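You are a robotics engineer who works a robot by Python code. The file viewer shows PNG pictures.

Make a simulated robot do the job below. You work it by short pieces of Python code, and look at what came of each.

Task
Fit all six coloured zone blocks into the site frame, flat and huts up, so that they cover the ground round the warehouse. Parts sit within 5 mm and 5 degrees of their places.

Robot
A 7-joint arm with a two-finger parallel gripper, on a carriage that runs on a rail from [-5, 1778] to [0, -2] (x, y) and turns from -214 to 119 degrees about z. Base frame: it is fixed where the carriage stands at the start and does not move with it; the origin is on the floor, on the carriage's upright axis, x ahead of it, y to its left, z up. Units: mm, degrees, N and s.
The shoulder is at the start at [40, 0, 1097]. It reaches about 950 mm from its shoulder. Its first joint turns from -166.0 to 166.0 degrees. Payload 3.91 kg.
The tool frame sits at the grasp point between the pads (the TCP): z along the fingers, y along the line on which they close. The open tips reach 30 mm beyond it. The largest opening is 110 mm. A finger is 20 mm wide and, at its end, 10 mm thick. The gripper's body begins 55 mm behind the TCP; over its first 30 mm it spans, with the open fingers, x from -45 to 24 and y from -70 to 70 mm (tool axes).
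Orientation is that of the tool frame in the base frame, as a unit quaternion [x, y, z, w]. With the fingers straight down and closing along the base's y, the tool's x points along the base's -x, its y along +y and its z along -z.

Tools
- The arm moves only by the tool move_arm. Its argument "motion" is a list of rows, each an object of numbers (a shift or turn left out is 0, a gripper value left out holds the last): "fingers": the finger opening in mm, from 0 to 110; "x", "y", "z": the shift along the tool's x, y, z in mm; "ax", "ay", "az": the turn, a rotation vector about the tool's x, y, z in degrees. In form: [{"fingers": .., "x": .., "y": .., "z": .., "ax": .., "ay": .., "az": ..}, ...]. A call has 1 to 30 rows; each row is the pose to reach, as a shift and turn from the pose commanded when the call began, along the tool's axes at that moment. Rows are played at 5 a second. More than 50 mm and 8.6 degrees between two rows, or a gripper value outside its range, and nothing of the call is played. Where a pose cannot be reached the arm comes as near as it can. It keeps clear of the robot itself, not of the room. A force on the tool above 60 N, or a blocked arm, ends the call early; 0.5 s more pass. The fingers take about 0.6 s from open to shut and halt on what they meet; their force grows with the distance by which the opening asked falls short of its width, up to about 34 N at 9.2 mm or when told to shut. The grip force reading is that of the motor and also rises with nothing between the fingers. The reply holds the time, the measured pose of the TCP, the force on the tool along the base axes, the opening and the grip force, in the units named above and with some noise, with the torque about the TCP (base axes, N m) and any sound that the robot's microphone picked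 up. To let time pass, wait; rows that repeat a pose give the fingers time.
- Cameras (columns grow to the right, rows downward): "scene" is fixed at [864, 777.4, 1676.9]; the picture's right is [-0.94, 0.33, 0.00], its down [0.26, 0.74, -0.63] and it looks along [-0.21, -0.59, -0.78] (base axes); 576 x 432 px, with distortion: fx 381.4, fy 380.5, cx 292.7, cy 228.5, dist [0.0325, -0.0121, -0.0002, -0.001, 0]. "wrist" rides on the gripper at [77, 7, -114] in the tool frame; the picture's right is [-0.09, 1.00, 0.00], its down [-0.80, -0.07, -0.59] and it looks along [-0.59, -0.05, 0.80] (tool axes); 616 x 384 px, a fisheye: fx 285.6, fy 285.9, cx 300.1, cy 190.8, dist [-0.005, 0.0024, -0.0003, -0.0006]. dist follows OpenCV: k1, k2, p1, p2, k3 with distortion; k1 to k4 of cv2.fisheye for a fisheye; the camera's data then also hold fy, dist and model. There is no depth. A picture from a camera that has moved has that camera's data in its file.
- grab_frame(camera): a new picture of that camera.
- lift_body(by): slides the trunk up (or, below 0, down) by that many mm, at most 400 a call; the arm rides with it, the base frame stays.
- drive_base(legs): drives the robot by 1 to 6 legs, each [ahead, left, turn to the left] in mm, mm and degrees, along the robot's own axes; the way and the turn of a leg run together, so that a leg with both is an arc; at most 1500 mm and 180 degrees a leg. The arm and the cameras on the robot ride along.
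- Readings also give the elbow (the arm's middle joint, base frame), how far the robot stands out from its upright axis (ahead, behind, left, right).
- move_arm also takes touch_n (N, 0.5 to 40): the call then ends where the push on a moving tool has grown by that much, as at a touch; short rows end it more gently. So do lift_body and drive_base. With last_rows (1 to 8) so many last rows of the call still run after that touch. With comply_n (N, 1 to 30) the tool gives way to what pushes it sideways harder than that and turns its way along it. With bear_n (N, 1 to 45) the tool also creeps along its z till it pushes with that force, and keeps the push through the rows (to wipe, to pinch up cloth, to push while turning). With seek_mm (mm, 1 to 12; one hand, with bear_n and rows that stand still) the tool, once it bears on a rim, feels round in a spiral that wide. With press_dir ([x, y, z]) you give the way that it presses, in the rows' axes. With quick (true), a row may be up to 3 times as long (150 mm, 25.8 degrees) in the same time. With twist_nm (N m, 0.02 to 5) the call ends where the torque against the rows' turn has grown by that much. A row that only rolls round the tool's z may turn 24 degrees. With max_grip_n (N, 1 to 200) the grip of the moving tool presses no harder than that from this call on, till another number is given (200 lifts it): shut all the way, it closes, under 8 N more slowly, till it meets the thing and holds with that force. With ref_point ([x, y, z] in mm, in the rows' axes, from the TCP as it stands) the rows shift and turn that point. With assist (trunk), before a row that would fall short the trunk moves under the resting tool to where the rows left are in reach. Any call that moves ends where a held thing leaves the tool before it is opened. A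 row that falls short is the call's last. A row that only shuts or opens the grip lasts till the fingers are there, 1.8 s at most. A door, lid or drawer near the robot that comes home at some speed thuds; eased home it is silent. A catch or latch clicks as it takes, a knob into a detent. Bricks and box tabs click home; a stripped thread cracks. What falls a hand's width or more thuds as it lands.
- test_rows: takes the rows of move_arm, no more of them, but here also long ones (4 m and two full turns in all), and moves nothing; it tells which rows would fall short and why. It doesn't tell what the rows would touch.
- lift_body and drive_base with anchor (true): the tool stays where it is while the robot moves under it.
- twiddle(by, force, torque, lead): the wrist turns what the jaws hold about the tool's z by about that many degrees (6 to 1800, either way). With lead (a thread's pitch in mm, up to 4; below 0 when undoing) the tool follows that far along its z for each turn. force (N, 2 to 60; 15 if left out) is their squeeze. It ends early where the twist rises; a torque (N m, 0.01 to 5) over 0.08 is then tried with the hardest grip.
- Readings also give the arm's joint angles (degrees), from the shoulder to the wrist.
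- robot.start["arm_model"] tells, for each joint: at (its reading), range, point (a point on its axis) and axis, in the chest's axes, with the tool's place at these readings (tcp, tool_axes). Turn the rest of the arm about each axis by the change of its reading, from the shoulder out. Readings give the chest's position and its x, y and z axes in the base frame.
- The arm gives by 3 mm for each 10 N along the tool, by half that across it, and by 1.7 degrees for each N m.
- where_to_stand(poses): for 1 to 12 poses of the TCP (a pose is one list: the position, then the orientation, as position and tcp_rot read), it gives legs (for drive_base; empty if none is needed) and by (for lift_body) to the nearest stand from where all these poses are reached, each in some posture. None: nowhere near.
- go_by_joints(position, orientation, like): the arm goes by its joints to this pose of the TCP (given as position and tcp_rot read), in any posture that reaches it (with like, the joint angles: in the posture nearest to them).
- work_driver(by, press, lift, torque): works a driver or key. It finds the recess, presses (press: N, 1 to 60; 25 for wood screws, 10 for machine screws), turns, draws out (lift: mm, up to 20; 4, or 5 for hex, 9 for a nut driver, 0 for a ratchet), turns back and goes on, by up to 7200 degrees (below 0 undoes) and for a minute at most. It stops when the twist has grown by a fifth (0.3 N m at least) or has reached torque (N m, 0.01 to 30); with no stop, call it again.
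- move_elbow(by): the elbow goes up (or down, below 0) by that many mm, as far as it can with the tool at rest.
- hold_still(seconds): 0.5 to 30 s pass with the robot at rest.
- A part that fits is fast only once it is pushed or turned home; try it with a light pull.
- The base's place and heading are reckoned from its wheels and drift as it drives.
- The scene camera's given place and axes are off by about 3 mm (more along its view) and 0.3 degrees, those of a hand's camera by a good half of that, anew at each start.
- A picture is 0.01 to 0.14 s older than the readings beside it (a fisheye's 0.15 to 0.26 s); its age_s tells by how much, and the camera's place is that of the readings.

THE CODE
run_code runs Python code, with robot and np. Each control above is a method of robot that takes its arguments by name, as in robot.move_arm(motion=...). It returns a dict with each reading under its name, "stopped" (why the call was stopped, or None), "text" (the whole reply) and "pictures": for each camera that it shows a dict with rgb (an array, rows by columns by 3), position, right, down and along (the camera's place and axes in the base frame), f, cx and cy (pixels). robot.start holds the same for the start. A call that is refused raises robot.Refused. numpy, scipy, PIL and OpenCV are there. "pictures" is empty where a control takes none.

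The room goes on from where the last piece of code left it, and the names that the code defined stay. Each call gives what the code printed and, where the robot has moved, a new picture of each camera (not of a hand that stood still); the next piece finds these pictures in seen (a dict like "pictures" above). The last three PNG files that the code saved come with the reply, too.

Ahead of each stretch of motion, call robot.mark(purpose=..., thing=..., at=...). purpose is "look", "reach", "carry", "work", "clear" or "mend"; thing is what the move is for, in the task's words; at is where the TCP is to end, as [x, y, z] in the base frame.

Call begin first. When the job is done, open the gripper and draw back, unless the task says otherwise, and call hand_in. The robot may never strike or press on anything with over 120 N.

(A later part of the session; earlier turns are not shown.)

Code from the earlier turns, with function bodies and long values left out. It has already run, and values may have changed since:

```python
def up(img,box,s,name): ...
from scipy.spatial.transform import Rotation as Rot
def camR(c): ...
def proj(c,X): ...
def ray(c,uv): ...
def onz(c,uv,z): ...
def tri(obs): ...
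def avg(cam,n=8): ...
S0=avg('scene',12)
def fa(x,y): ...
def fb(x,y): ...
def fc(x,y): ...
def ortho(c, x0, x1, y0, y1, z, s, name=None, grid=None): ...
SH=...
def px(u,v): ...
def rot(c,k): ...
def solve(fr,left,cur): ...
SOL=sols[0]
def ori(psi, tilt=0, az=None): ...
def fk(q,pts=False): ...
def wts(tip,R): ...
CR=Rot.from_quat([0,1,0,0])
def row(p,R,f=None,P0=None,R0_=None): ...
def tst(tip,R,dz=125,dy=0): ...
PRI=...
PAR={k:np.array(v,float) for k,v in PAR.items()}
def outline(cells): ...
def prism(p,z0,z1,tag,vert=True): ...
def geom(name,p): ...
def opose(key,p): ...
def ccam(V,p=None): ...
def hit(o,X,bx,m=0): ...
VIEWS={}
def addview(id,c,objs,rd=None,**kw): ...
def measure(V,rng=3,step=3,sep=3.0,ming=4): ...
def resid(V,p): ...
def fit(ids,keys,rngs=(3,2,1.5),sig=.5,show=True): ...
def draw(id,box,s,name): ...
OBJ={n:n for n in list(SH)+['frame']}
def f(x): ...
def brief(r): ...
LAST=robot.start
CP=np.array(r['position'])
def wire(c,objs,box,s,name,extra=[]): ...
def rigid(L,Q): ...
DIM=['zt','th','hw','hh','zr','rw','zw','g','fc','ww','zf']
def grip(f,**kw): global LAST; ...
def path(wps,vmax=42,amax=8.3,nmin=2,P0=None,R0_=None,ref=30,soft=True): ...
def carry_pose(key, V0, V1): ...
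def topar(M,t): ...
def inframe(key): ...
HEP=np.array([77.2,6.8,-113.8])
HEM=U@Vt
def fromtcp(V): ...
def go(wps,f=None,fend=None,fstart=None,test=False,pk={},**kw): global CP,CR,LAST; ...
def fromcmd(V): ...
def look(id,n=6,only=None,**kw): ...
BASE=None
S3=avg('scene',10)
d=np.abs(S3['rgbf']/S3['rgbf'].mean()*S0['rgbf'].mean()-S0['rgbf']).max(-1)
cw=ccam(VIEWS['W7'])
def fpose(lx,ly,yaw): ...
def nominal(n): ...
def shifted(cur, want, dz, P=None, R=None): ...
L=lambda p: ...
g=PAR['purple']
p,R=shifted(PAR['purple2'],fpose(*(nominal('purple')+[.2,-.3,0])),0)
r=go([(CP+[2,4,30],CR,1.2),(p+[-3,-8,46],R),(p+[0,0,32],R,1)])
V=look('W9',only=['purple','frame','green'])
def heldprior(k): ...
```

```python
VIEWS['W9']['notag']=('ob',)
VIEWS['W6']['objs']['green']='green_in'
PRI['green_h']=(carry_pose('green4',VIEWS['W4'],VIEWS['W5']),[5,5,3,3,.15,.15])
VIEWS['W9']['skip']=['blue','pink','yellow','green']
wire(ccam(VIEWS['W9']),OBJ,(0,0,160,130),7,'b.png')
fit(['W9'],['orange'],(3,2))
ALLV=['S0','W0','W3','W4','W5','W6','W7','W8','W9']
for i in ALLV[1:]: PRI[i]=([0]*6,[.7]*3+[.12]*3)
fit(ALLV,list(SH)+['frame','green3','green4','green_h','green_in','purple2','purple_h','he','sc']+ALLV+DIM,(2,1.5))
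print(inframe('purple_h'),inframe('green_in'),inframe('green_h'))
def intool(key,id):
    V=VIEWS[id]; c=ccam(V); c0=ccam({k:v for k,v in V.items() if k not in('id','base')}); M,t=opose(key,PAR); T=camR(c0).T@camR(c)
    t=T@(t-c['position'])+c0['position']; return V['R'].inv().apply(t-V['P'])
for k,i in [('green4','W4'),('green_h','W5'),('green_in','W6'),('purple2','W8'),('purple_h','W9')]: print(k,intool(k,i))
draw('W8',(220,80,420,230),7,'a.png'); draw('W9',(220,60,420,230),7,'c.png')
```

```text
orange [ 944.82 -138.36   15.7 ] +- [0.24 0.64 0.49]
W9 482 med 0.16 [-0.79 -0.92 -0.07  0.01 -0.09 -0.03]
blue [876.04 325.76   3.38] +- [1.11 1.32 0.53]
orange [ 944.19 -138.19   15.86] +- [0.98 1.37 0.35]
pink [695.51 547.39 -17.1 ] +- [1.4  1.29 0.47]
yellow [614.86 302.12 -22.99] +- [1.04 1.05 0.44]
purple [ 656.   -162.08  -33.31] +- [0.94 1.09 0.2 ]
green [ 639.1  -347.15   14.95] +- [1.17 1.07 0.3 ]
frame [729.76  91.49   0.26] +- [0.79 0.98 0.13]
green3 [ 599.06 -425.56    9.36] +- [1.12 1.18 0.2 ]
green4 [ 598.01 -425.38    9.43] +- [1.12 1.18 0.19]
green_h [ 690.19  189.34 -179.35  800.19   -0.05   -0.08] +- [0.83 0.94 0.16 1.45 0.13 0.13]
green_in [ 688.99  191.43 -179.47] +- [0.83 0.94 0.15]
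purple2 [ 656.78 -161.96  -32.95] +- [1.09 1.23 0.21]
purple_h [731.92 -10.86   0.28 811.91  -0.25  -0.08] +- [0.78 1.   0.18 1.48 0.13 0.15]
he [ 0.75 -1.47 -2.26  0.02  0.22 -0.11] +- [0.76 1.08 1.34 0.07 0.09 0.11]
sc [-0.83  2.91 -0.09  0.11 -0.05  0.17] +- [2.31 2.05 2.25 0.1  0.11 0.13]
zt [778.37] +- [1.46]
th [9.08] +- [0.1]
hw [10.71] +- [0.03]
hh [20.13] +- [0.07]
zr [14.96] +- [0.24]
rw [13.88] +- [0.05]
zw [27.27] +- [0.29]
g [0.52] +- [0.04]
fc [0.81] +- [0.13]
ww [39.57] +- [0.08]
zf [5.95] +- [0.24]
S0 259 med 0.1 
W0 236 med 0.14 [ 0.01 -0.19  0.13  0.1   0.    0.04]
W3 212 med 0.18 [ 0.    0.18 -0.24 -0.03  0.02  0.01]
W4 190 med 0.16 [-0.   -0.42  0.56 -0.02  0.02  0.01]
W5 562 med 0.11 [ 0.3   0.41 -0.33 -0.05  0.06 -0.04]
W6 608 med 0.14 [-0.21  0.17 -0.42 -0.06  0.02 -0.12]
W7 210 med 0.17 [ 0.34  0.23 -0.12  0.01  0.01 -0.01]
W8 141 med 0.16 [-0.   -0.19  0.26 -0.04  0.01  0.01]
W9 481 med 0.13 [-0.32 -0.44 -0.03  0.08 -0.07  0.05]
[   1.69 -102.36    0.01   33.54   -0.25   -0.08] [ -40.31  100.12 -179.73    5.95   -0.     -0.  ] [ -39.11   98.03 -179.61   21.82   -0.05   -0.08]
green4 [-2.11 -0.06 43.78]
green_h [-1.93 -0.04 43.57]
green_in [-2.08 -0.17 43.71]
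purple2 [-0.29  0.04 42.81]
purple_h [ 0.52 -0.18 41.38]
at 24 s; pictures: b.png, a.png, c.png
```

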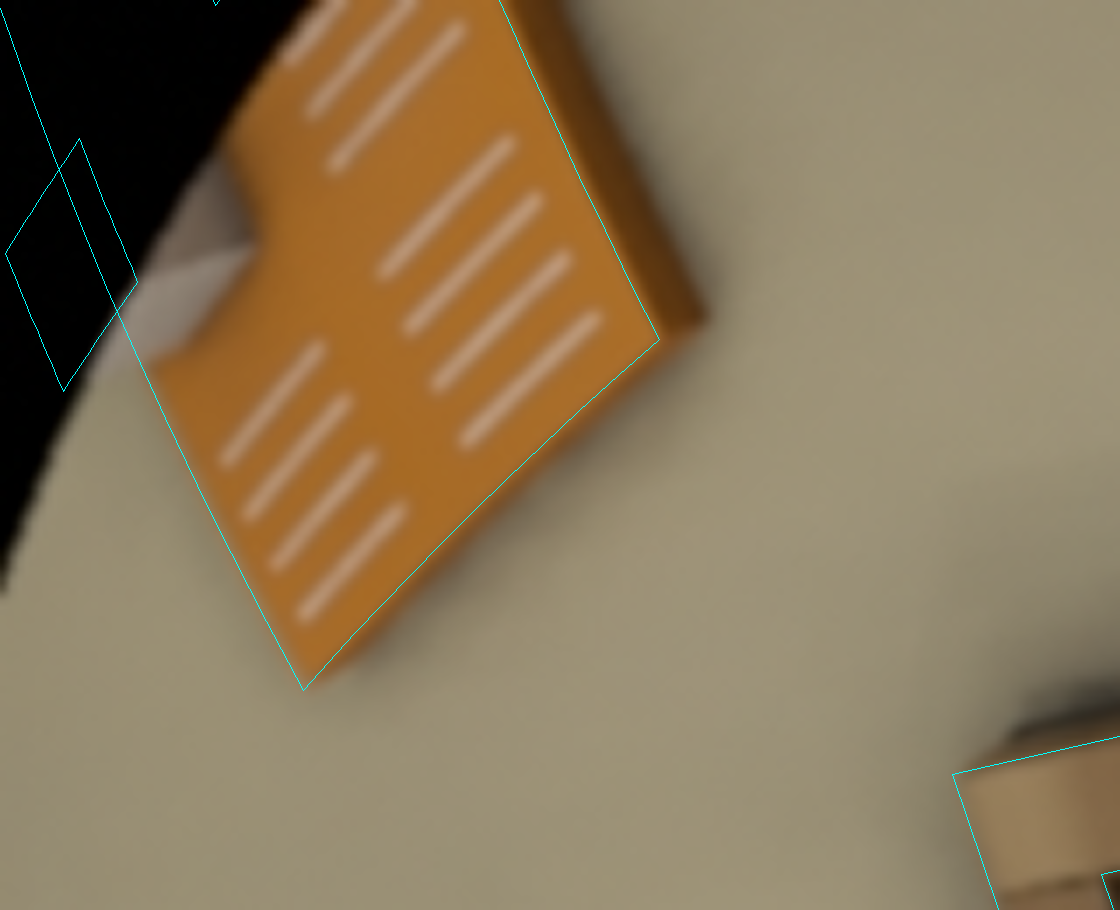

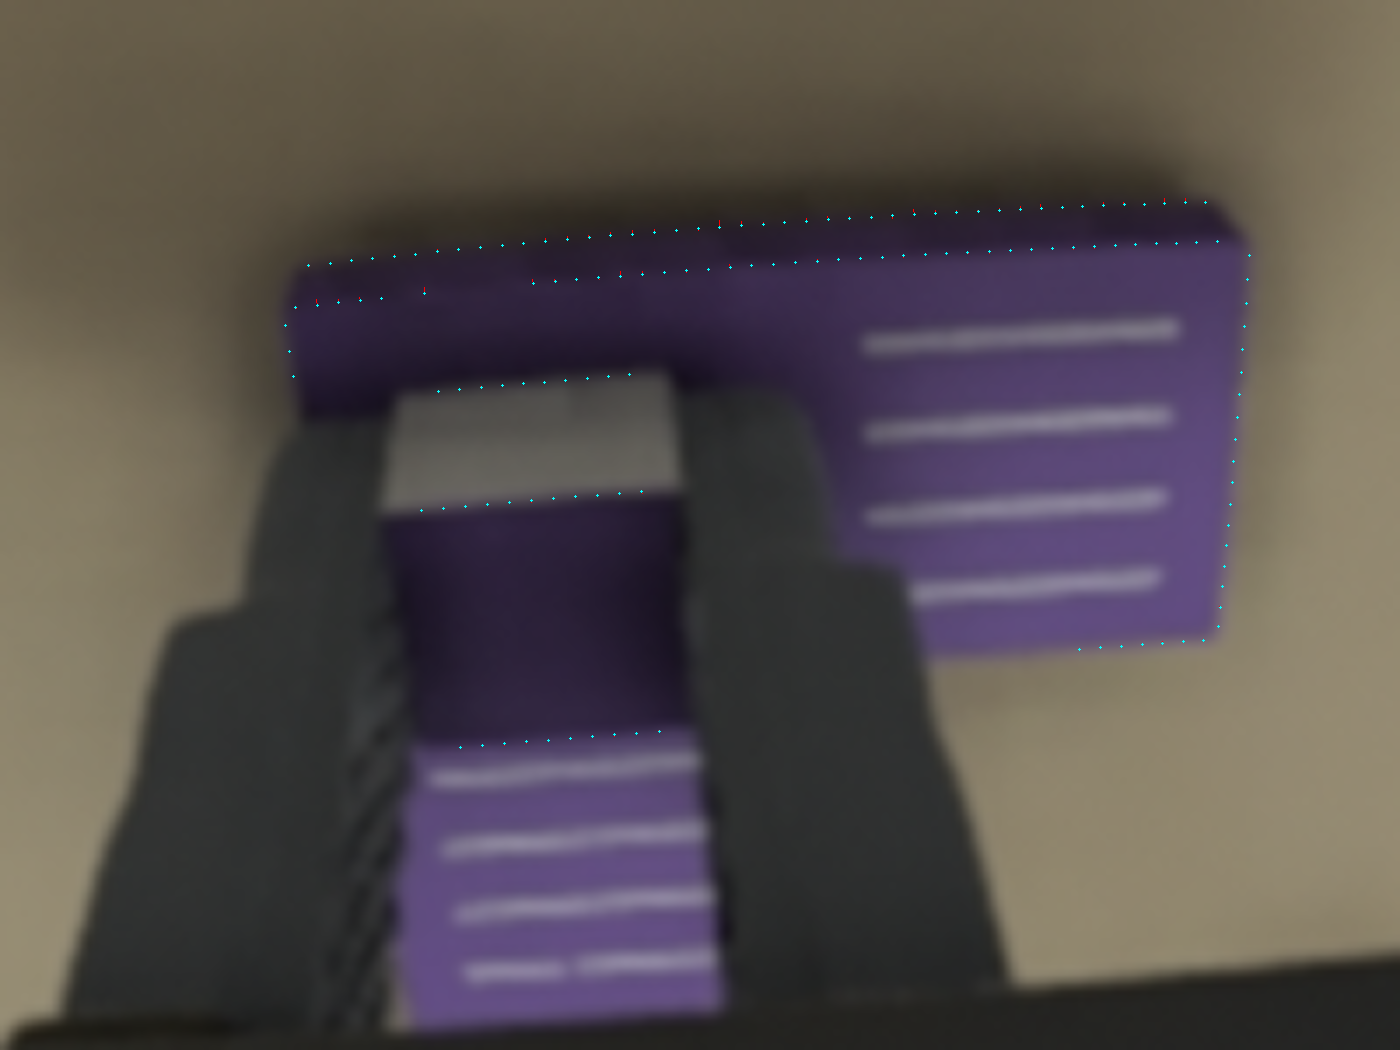

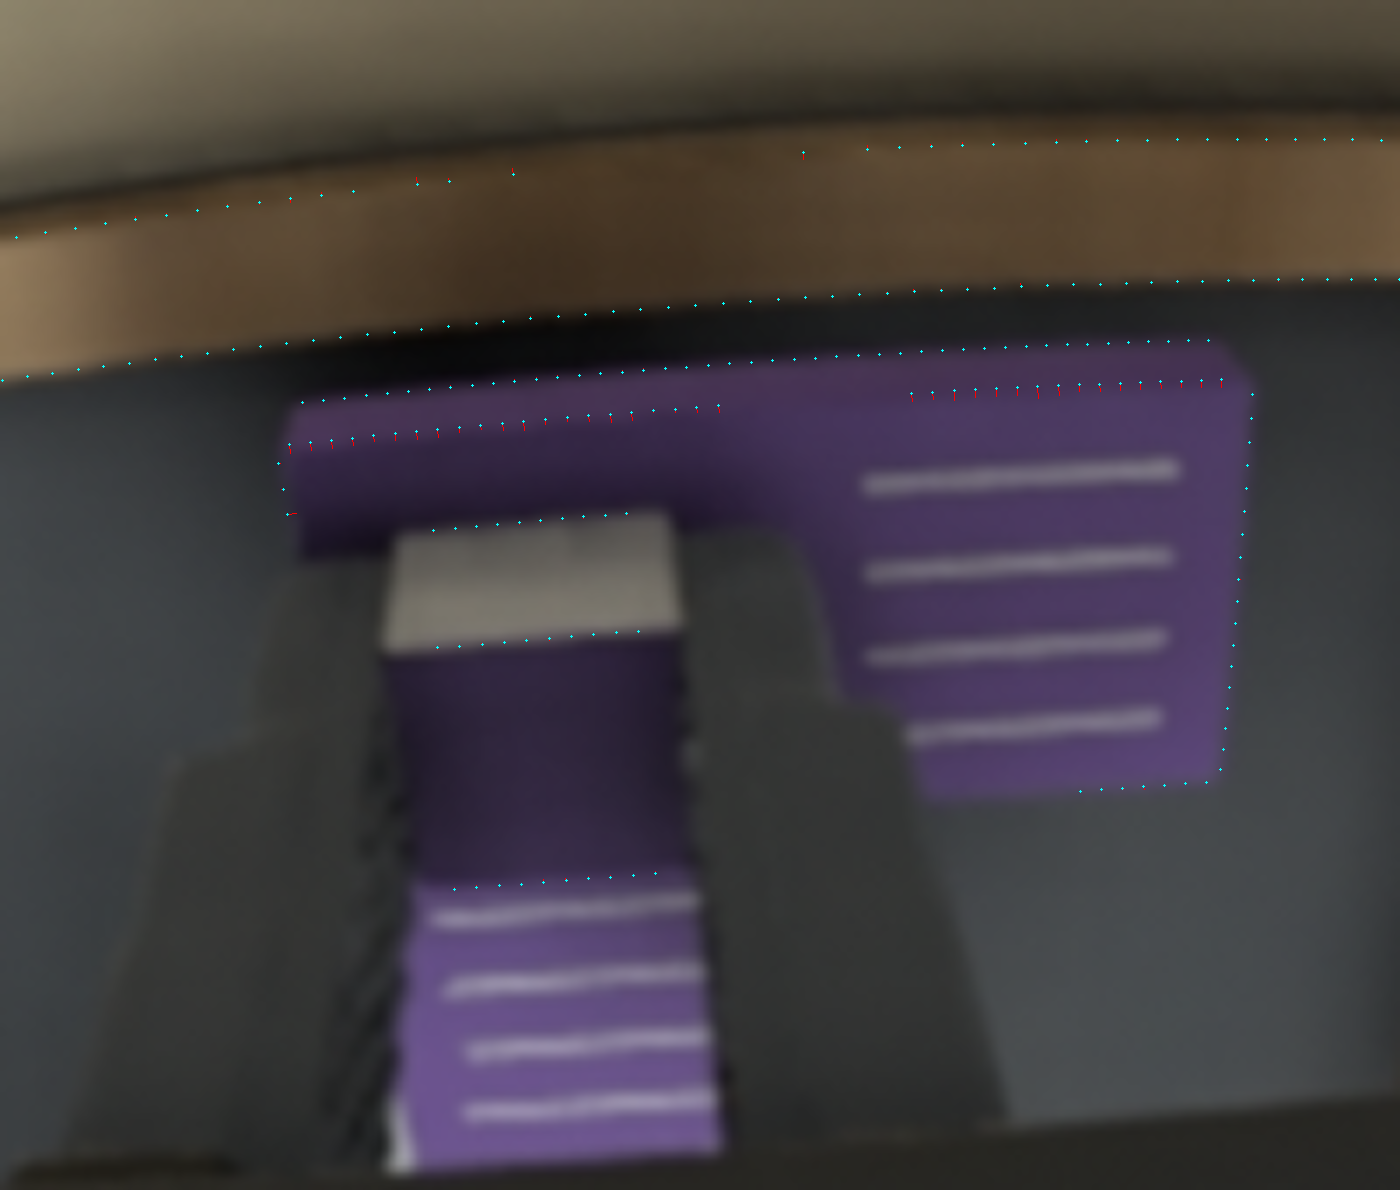

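```python
PAR['purple_h']=carry_pose('purple2',VIEWS['W8'],VIEWS['W9']); e=inframe('purple_h'); print(e)
p,R=shifted(PAR['purple_h'][:3],fpose(.2,-100.2,0),0); dz=6-e[3]
r=go([(p+[0,0,-3],R,1),(p+[0,0,dz+3],R,2.5),(p+[0,-.4,dz-.3],R,1)],touch_n=5)
OBJ['purple']='purple_p'; V=look('W10',only=['frame'],notag=('ob',)); PAR['purple_p']=carry_pose('purple2',VIEWS['W8'],V)
fit(['W10'],['W10'],(3,2,1.5)); PAR['purple_p']=carry_pose('purple2',VIEWS['W8'],V); print(inframe('purple_p')); wire(ccam(V),OBJ,(90,0,510,230),3.4,'a.png')
```

```text
[   1.49 -101.56    0.09   32.11   -0.29   -0.11]
8 rows
t 25.6 stop None pos [729.5, -8.4, 827.0] dpos [-0.13  0.31 -0.59] drot [0.   0.   0.06] F [-0.8, 1.2, 2.0] Tq [0.18, 0.09, 0.04] w 20.8 33.8 q [9.2, 59.9, 18.8, 55.1, -17.6, 67.4, -82.4] chest [-0.4, -0.4, 977.5]
  > joints allow a turn about the tool's z of: [280.0, -100.0]
W10 281 med 0.12 [0.29 0.24 0.57 0.01 0.05 0.05]
[ -1.03 -99.27   0.11   5.93  -0.12   0.02]
at 26 s; pictures: scene, wrist, a.png
```

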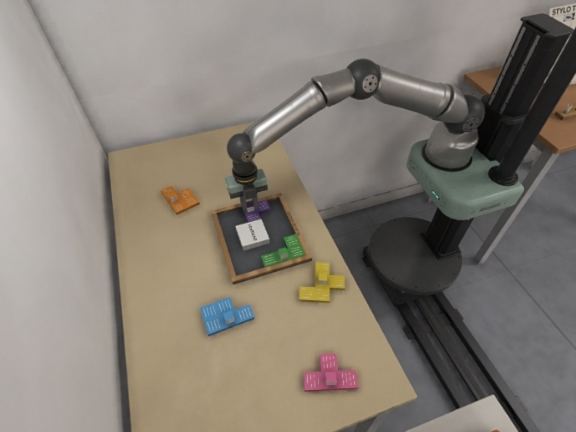

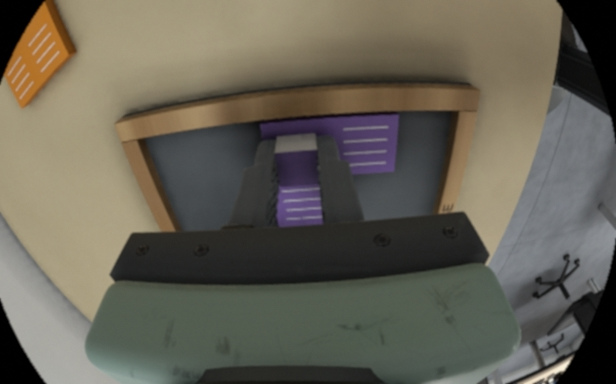

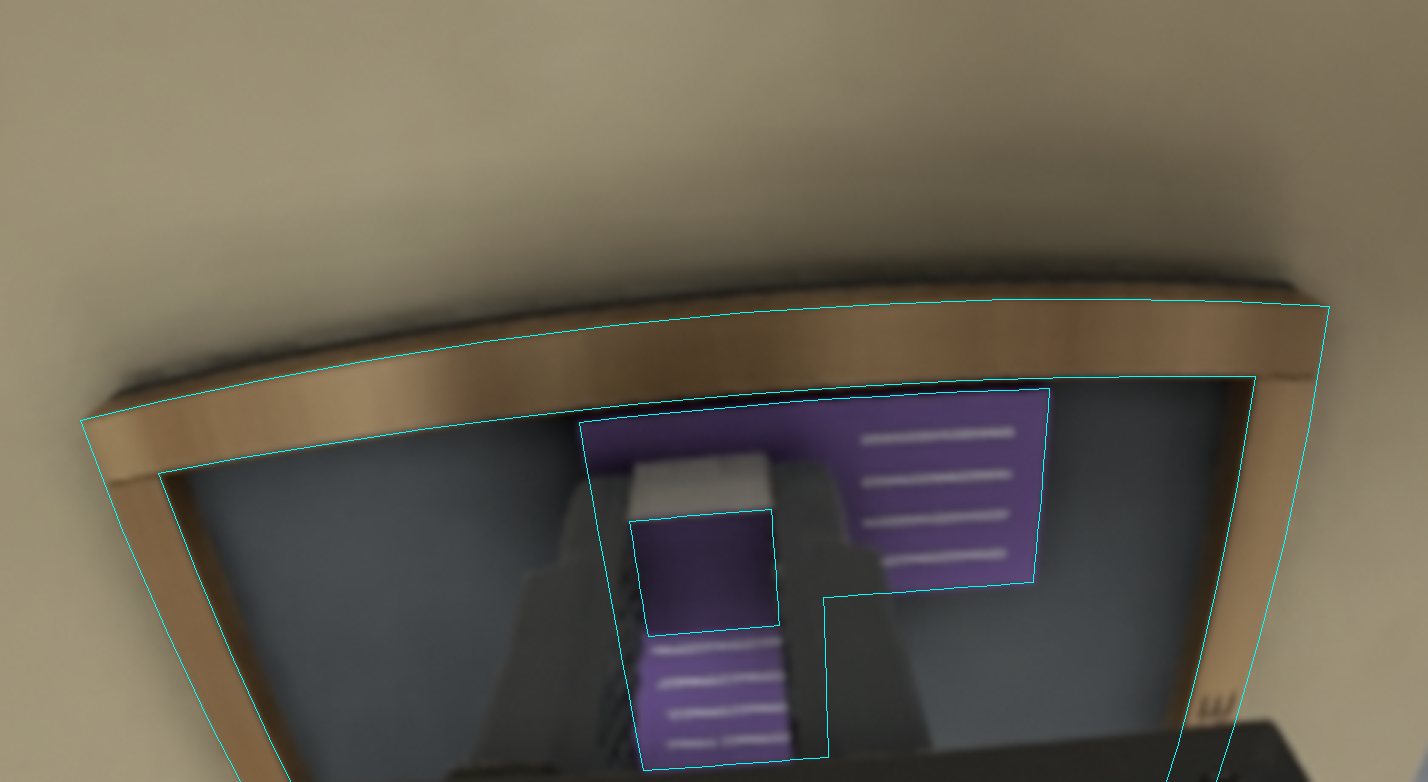

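```python
def nudge(d,R=None,**kw):
    global CP,CR,LAST
    R=CR if R is None else R
    r=robot.move_arm(motion=[row(CP+d,R)],**kw); CP=CP+d; CR=R; LAST=r; brief(r); return r
nudge(np.array([1.4,-1.4,.3]))
V=look('W11',only=['frame'],notag=('ob',)); PAR['purple_p']=carry_pose('purple2',VIEWS['W8'],V)
fit(['W11'],['W11'],(3,2,1.5)); PAR['purple_p']=carry_pose('purple2',VIEWS['W8'],V); print(inframe('purple_p')); wire(ccam(V),OBJ,(90,0,510,230),3.4,'a.png')
```

```text
t 26.2 stop None pos [730.6, -10.2, 826.6] dpos [-0.43 -0.09 -1.29] drot [-0.16  0.    0.06] F [1.0, -0.2, 0.0] Tq [0.05, 0.01, 0.01] w 20.8 34.1 q [9.1, 60.1, 18.7, 54.5, -17.6, 67.6, -82.4] chest [-0.3, -0.5, 977.4]
  > joints allow a turn about the tool's z of: [280.0, -100.0]
W11 249 med 0.14 [ 0.25  0.26  0.82 -0.    0.04  0.08]
[   0.38 -100.65    0.09    5.89   -0.18   -0.01]
at 26 s; pictures: scene, wrist, a.png
```

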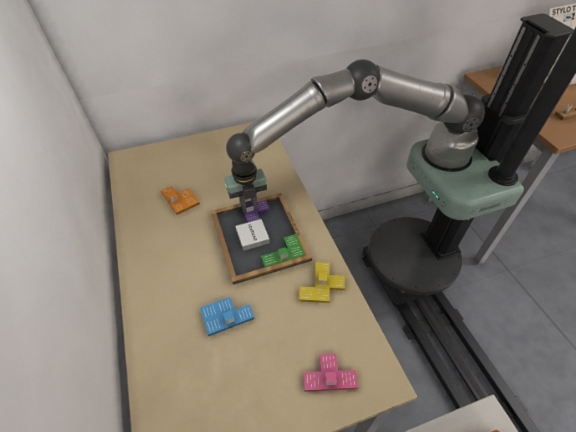

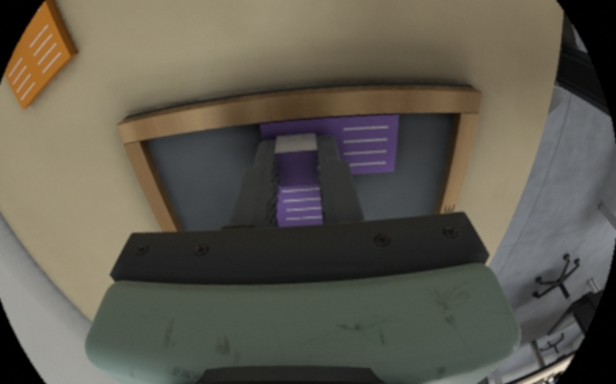

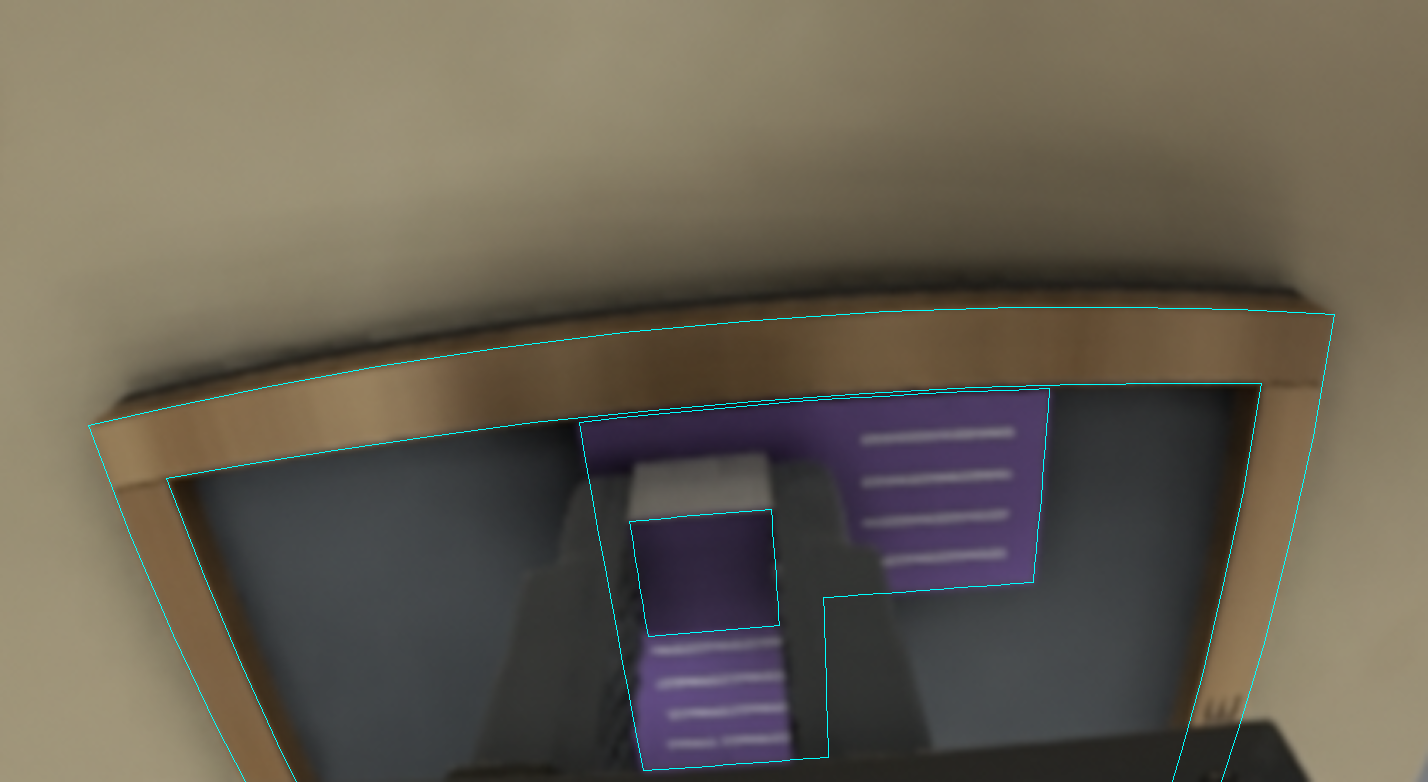

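```python
PAR['purple_in']=PAR['purple_p'][:3].copy(); OBJ['purple']='purple_in'
def at(tip,R,*a): return (np.array(tip,float)-R.apply([0,0,30]),R)+a
robot.mark(purpose='clear',thing='purple zone block',at=L(CP+[0,-4,36]))
go([(CP+[0,0,22],CR,1.3),(CP+[0,-4,36],CR,.7)],fstart=42,pk=dict(soft=False))
robot.mark(purpose='reach',thing='orange zone block',at=L(at([942,-138.5,799.5],ori(11,56))[0]))
r=go([at([900,-130,845],ori(18,51)),at([924,-142,826],ori(11,56),1.5)])
V=look('W12',only=['orange']); wire(ccam(V),OBJ,(180,60,420,230),6,'a.png')
```

```text
5 rows
t 27.8 stop None pos [729.6, -15.3, 863.2] dpos [-1.43 -1.19 -0.69] drot [-0.16 -0.16  0.06] F [0.1, -0.1, 0.1] Tq [0.01, 0.04, 0.02] w 41.8 0.1 q [9.5, 57.9, 19.1, 53.0, -17.1, 71.3, -83.3] chest [-0.4, -0.5, 977.4]
  > joints allow a turn about the tool's z of: [280.0, -100.0]
15 rows
t 31.2 stop None pos [899.6, -147.6, 842.2] dpos [ 0.01 -0.85 -0.58] drot [-0.03  0.14  0.04] F [-0.6, -0.9, 0.2] Tq [0.01, 0.01, 0.02] w 41.8 0.1 q [24.3, 72.9, 28.2, 43.1, 13.5, 18.5, -49.7] chest [-0.2, -0.5, 977.5]
  > joints allow a turn about the tool's z of: [250.0, -160.0]
at 31 s; pictures: scene, wrist, a.png
```

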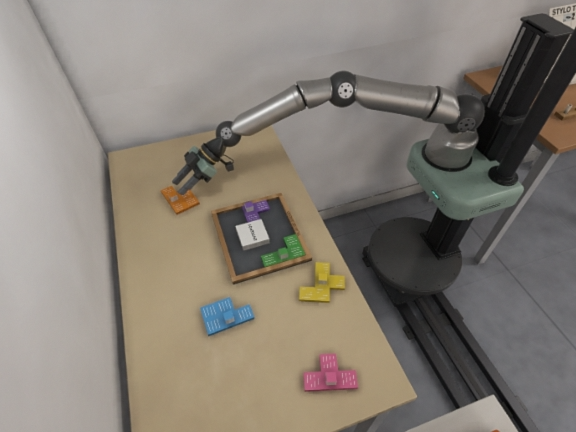

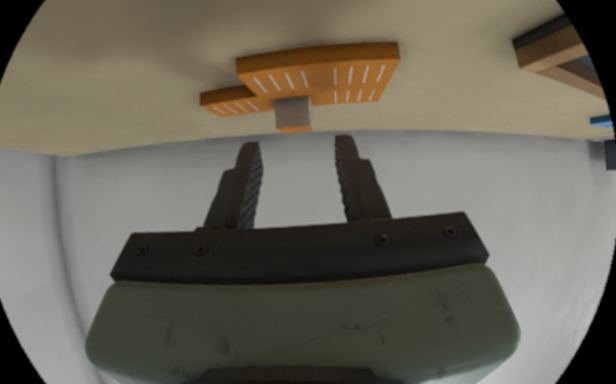

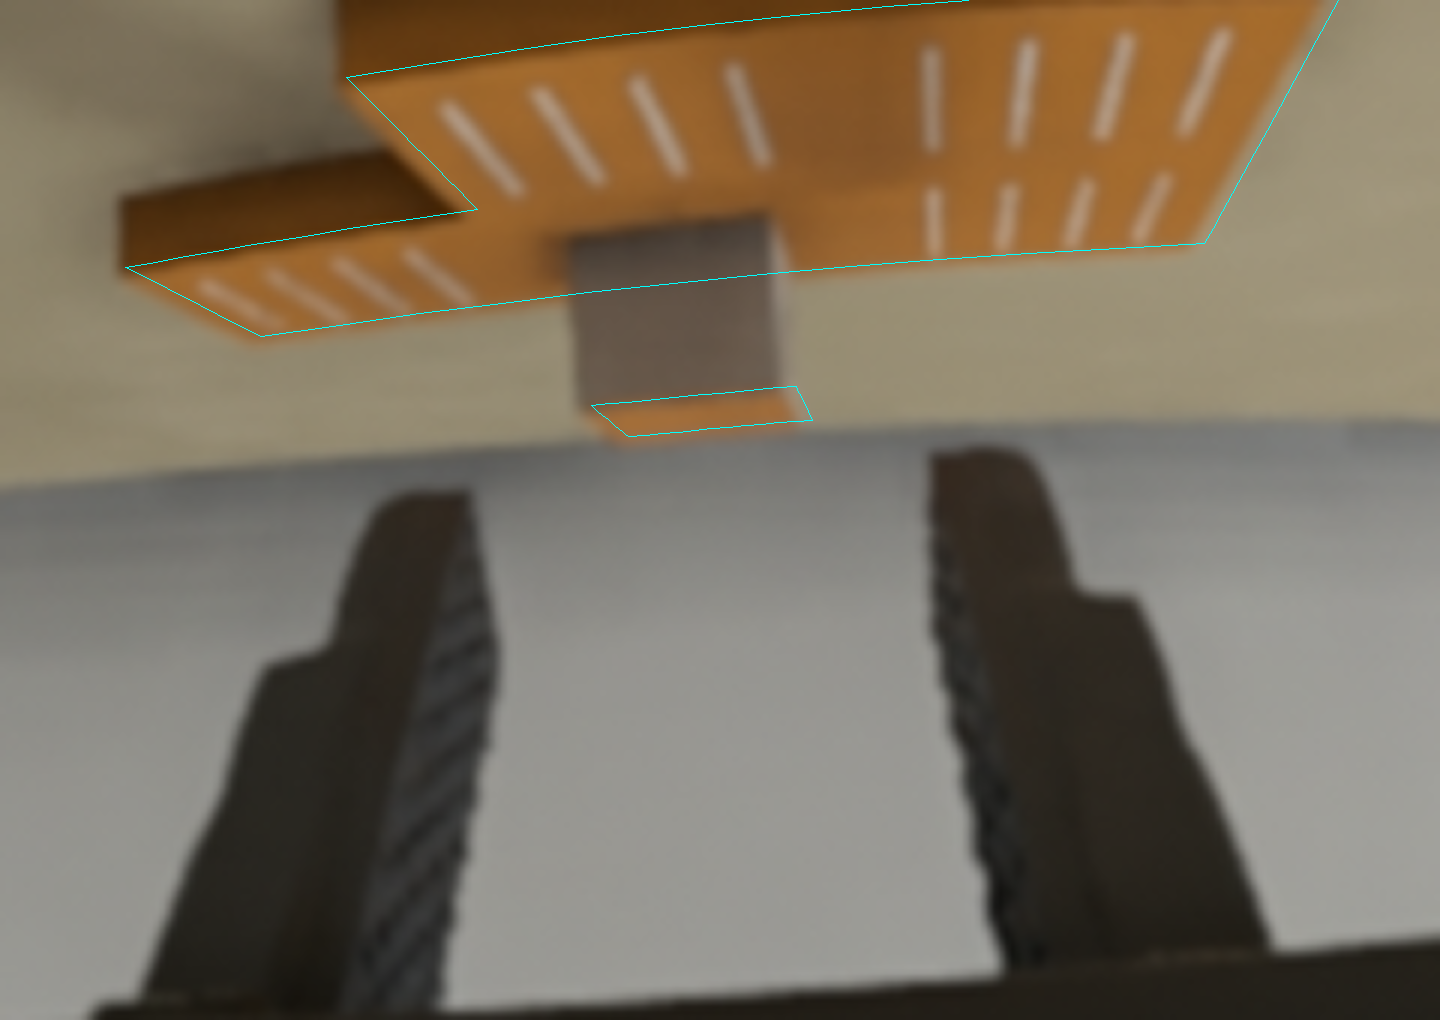

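```python
fit(['W12'],['W12'],(3,2,1.5)); V=VIEWS['W12']; print(ccam(V)['position']-ccam({k:v for k,v in V.items() if k!='id'})['position'])
r=go([at([942.3,-139,799.5],ori(12,56))],fend=0,pk=dict(soft=False),touch_n=8)
PAR['orange2']=PAR['orange']+[0,0,-3.8]; OBJ['orange']='orange2'
V=look('W13',only=['orange']); wire(ccam(V),OBJ,(180,60,420,230),6,'a.png')
```

```text
W12 245 med 0.19 [ 1.14 -0.35 -0.46  0.1   0.09  0.12]
[-0.61  1.09 -0.29]
4 rows
t 33.3 stop None pos [917.3, -145.4, 814.7] dpos [-0.67 -1.23 -1.58] drot [-0.16  0.12  0.01] F [0.0, -0.3, 0.1] Tq [-0.03, -0.02, -0.01] w 21.4 34.1 q [20.7, 81.0, 27.4, 29.0, 12.8, 24.5, -49.7] chest [-0.2, -0.5, 977.4]
  > joints allow a turn about the tool's z of: [240.0, -140.0]
at 33 s; pictures: scene, wrist, a.png
```

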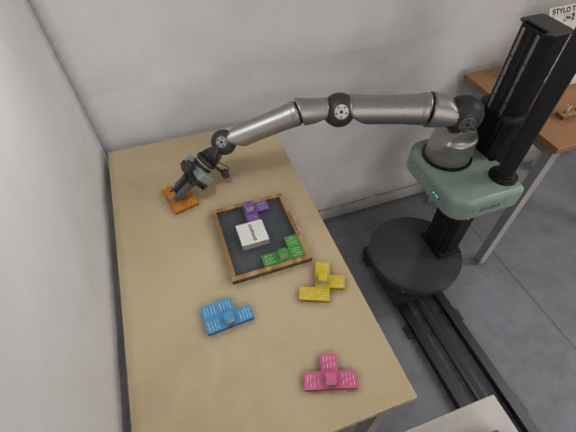

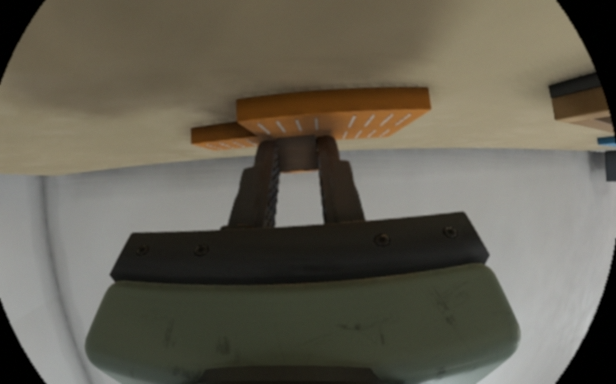

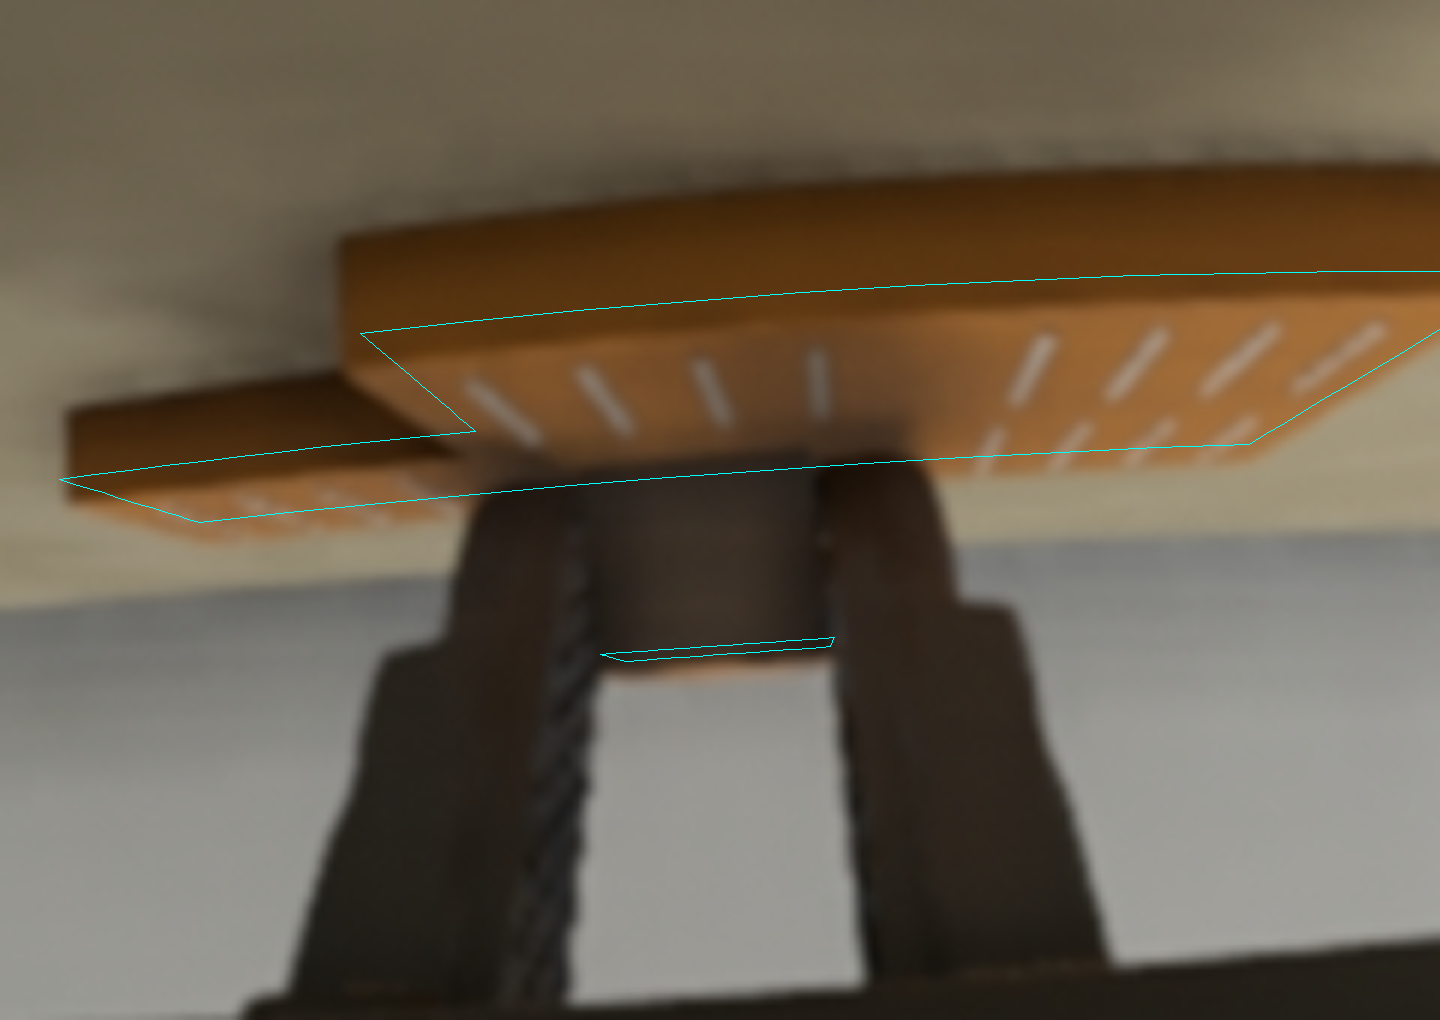

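```python
R=ori(0.3,56)
robot.mark(purpose='carry',thing='orange zone block',at=L(at([803,-132,799],R)[0]))
r=go([at([932,-139,812],ori(11,56),1),at([808,-132,810],R),at([803,-132,799],R,1.2)])
V=look('W14',only=['orange','frame']); PAR['orange3']=np.array([805,-131.5,1.5]); OBJ['orange']='orange3'; V['objs']=dict(OBJ)
wire(ccam(V),OBJ,(150,0,616,230),3,'a.png')
```

```text
9 rows
t 35.2 stop None pos [778.4, -131.6, 815.0] dpos [ 0.27  0.53 -0.78] drot [0.04 0.05 0.11] F [0.6, 0.4, -0.6] Tq [-0.05, 0.01, 0.0] w 21.4 34.0 q [35.5, 57.7, 34.0, 87.8, 15.1, -13.9, -46.6] chest [-0.3, -0.5, 977.5]
  > joints allow a turn about the tool's z of: [320.0, -300.0]
at 35 s; pictures: scene, wrist, a.png
```

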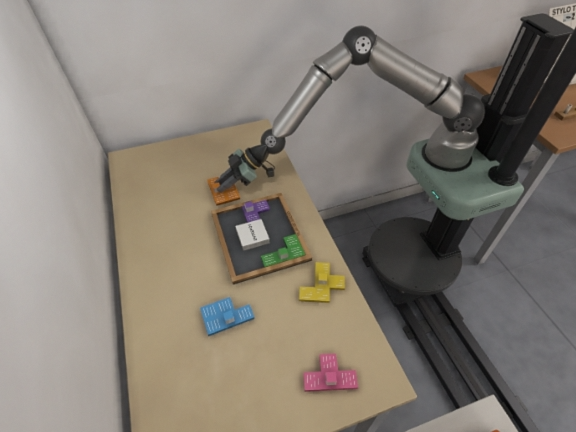

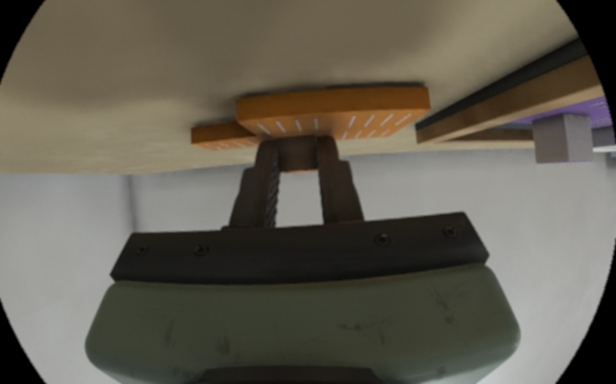

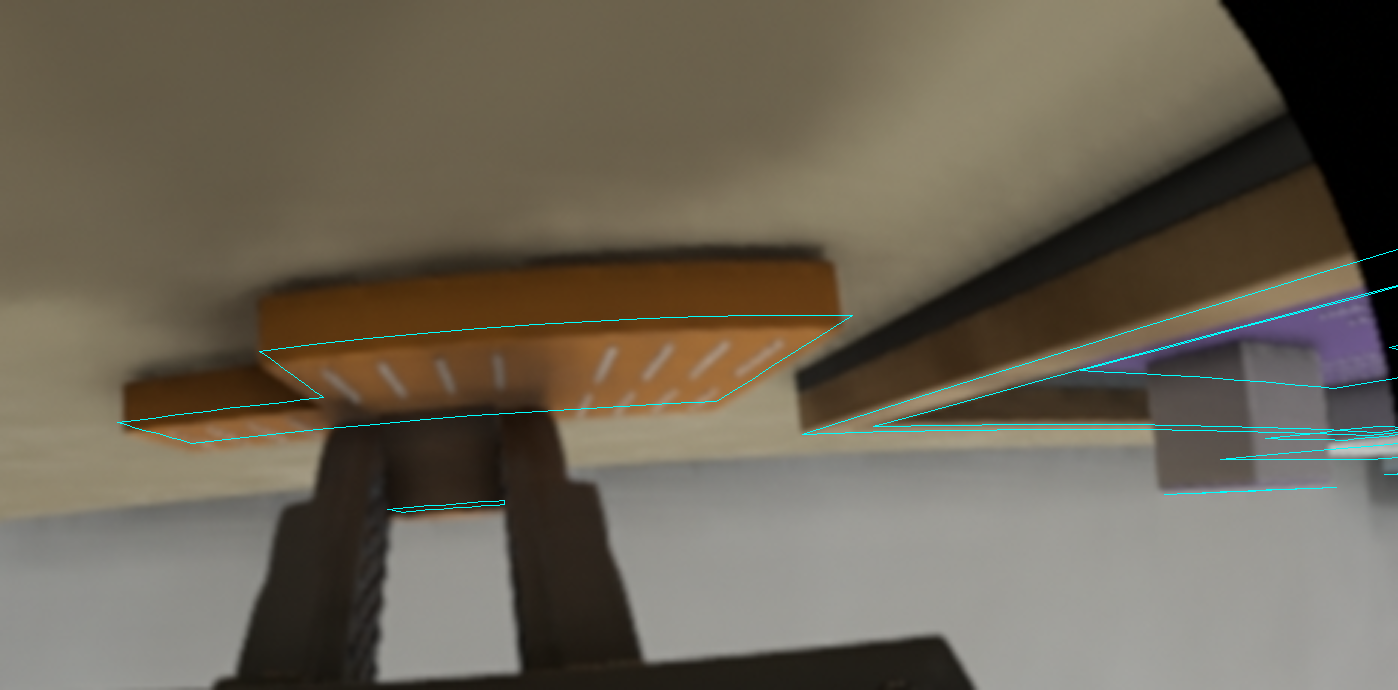

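```python
r=robot.move_arm(motion=[row(CP+[0,0,-1.5],CR),row(CP+[0,0,-1.5],CR,42)]); CP=CP+[0,0,-1.5]; LAST=r; brief(r)
R=ori(.3,16)
robot.mark(purpose='reach',thing='orange zone block',at=L(at([807,-131.8,794],R)[0]))
r=go([at([804,-131.8,804],ori(.3,42)),at([806,-131.8,802],ori(.3,24)),at([807,-131.8,797],R,1)])
V=look('W15',only=['orange','frame']); wire(ccam(V),OBJ,(150,0,616,230),3,'a.png')
```

```text
t 35.9 stop None pos [777.7, -132.4, 814.9] dpos [-0.43 -0.27  0.62] drot [ 0.04 -0.21  0.11] F [-0.3, 0.7, 3.5] Tq [0.02, -0.04, -0.01] w 42.2 0.1 q [35.6, 57.8, 34.1, 87.8, 15.0, -14.0, -46.6] chest [-0.4, -0.5, 977.5]
  > joints allow a turn about the tool's z of: [320.0, -300.0]
8 rows
t 37.7 stop None pos [797.9, -132.2, 826.0] dpos [-0.83 -0.36  0.16] drot [-0.05 -0.21  0.04] F [0.7, -0.3, -0.2] Tq [0.01, -0.03, 0.0] w 42.2 0.0 q [5.4, 65.8, -15.0, 43.6, 19.8, 56.6, -18.8] chest [-0.4, -0.5, 977.5]
  > joints allow a turn about the tool's z of: [200.0, -170.0]
at 38 s; pictures: scene, wrist, a.png
```

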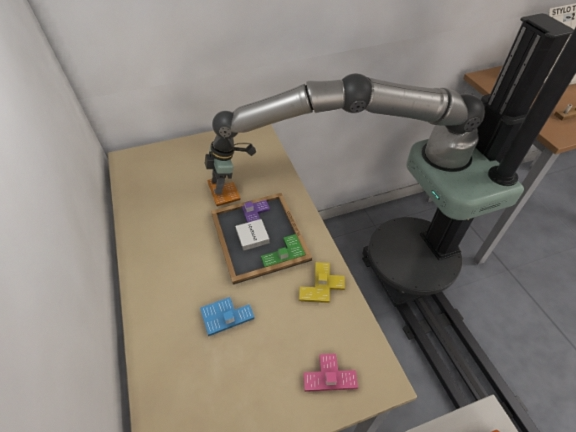

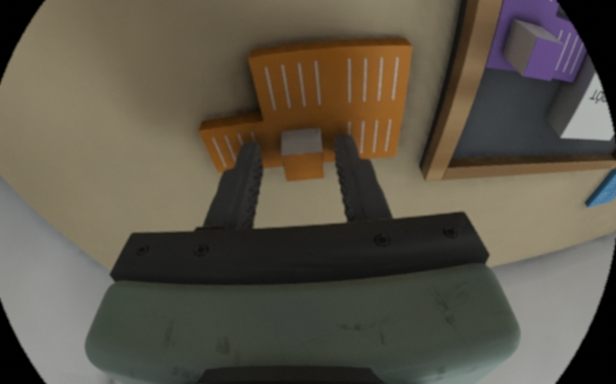

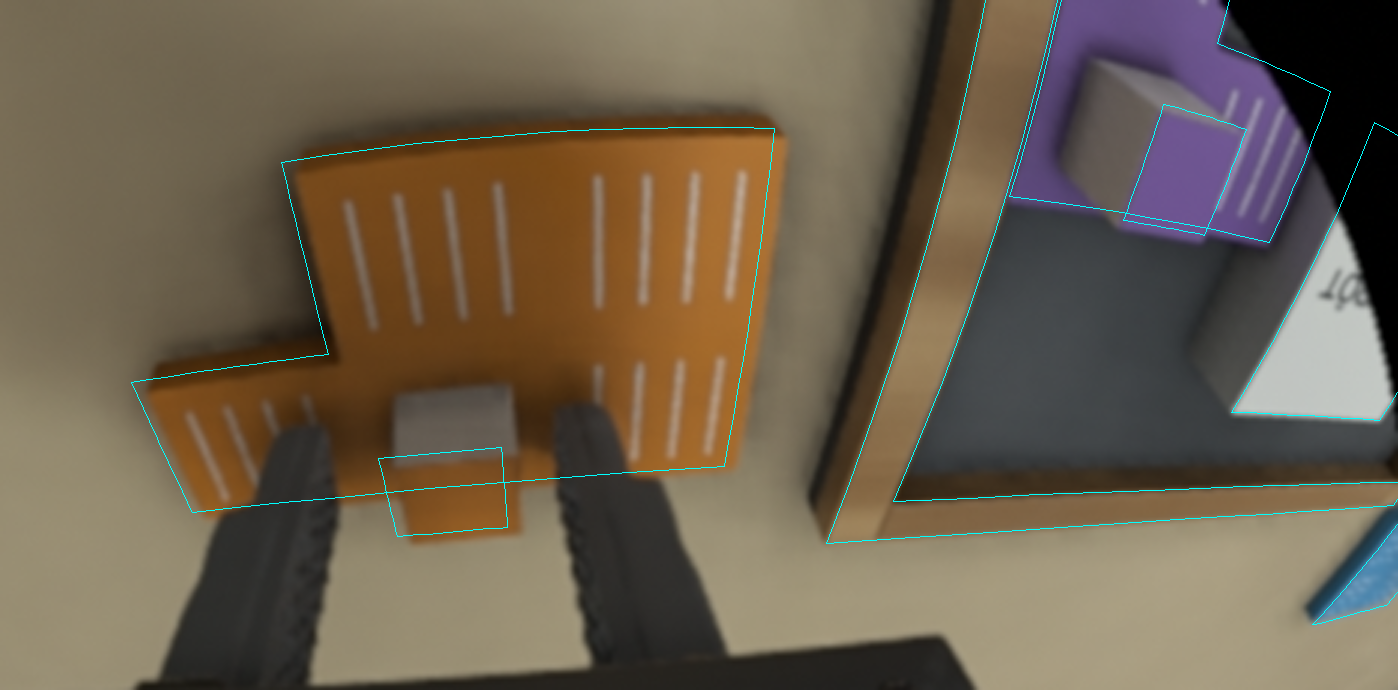

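```python
PAR['orange3']+=[1.5,2.5,0]; V['skip']=['green','blue','pink','yellow']
fit(['W15'],['W15','orange3','purple_in'],(3,2,1.5)); print(inframe('purple_in'),intool('orange3','W15'))
print(ccam(V)['position']-ccam({k:v for k,v in V.items() if k!='id'})['position'])
draw('W15',(400,0,616,190),6,'a.png')
S4=avg('scene',10); addview('S4',S4,OBJ); wire(ccam(VIEWS['S4']),OBJ,(200,160,330,290),9,'b.png')
```

```text
orange3 [ 806.68 -128.17    2.06] +- [0.18 0.08 0.07]
purple_in [731.62  -8.78   0.22] +- [0.14 0.08 0.15]
W15 695 med 0.16 [ 0.39 -1.06  0.51 -0.14  0.12  0.11]
[   1.4  -100.28   -0.05    5.95    0.      0.  ] [ 5.22  2.87 47.06]
[-0.21  0.44 -1.14]
at 38 s; pictures: a.png, b.png
```

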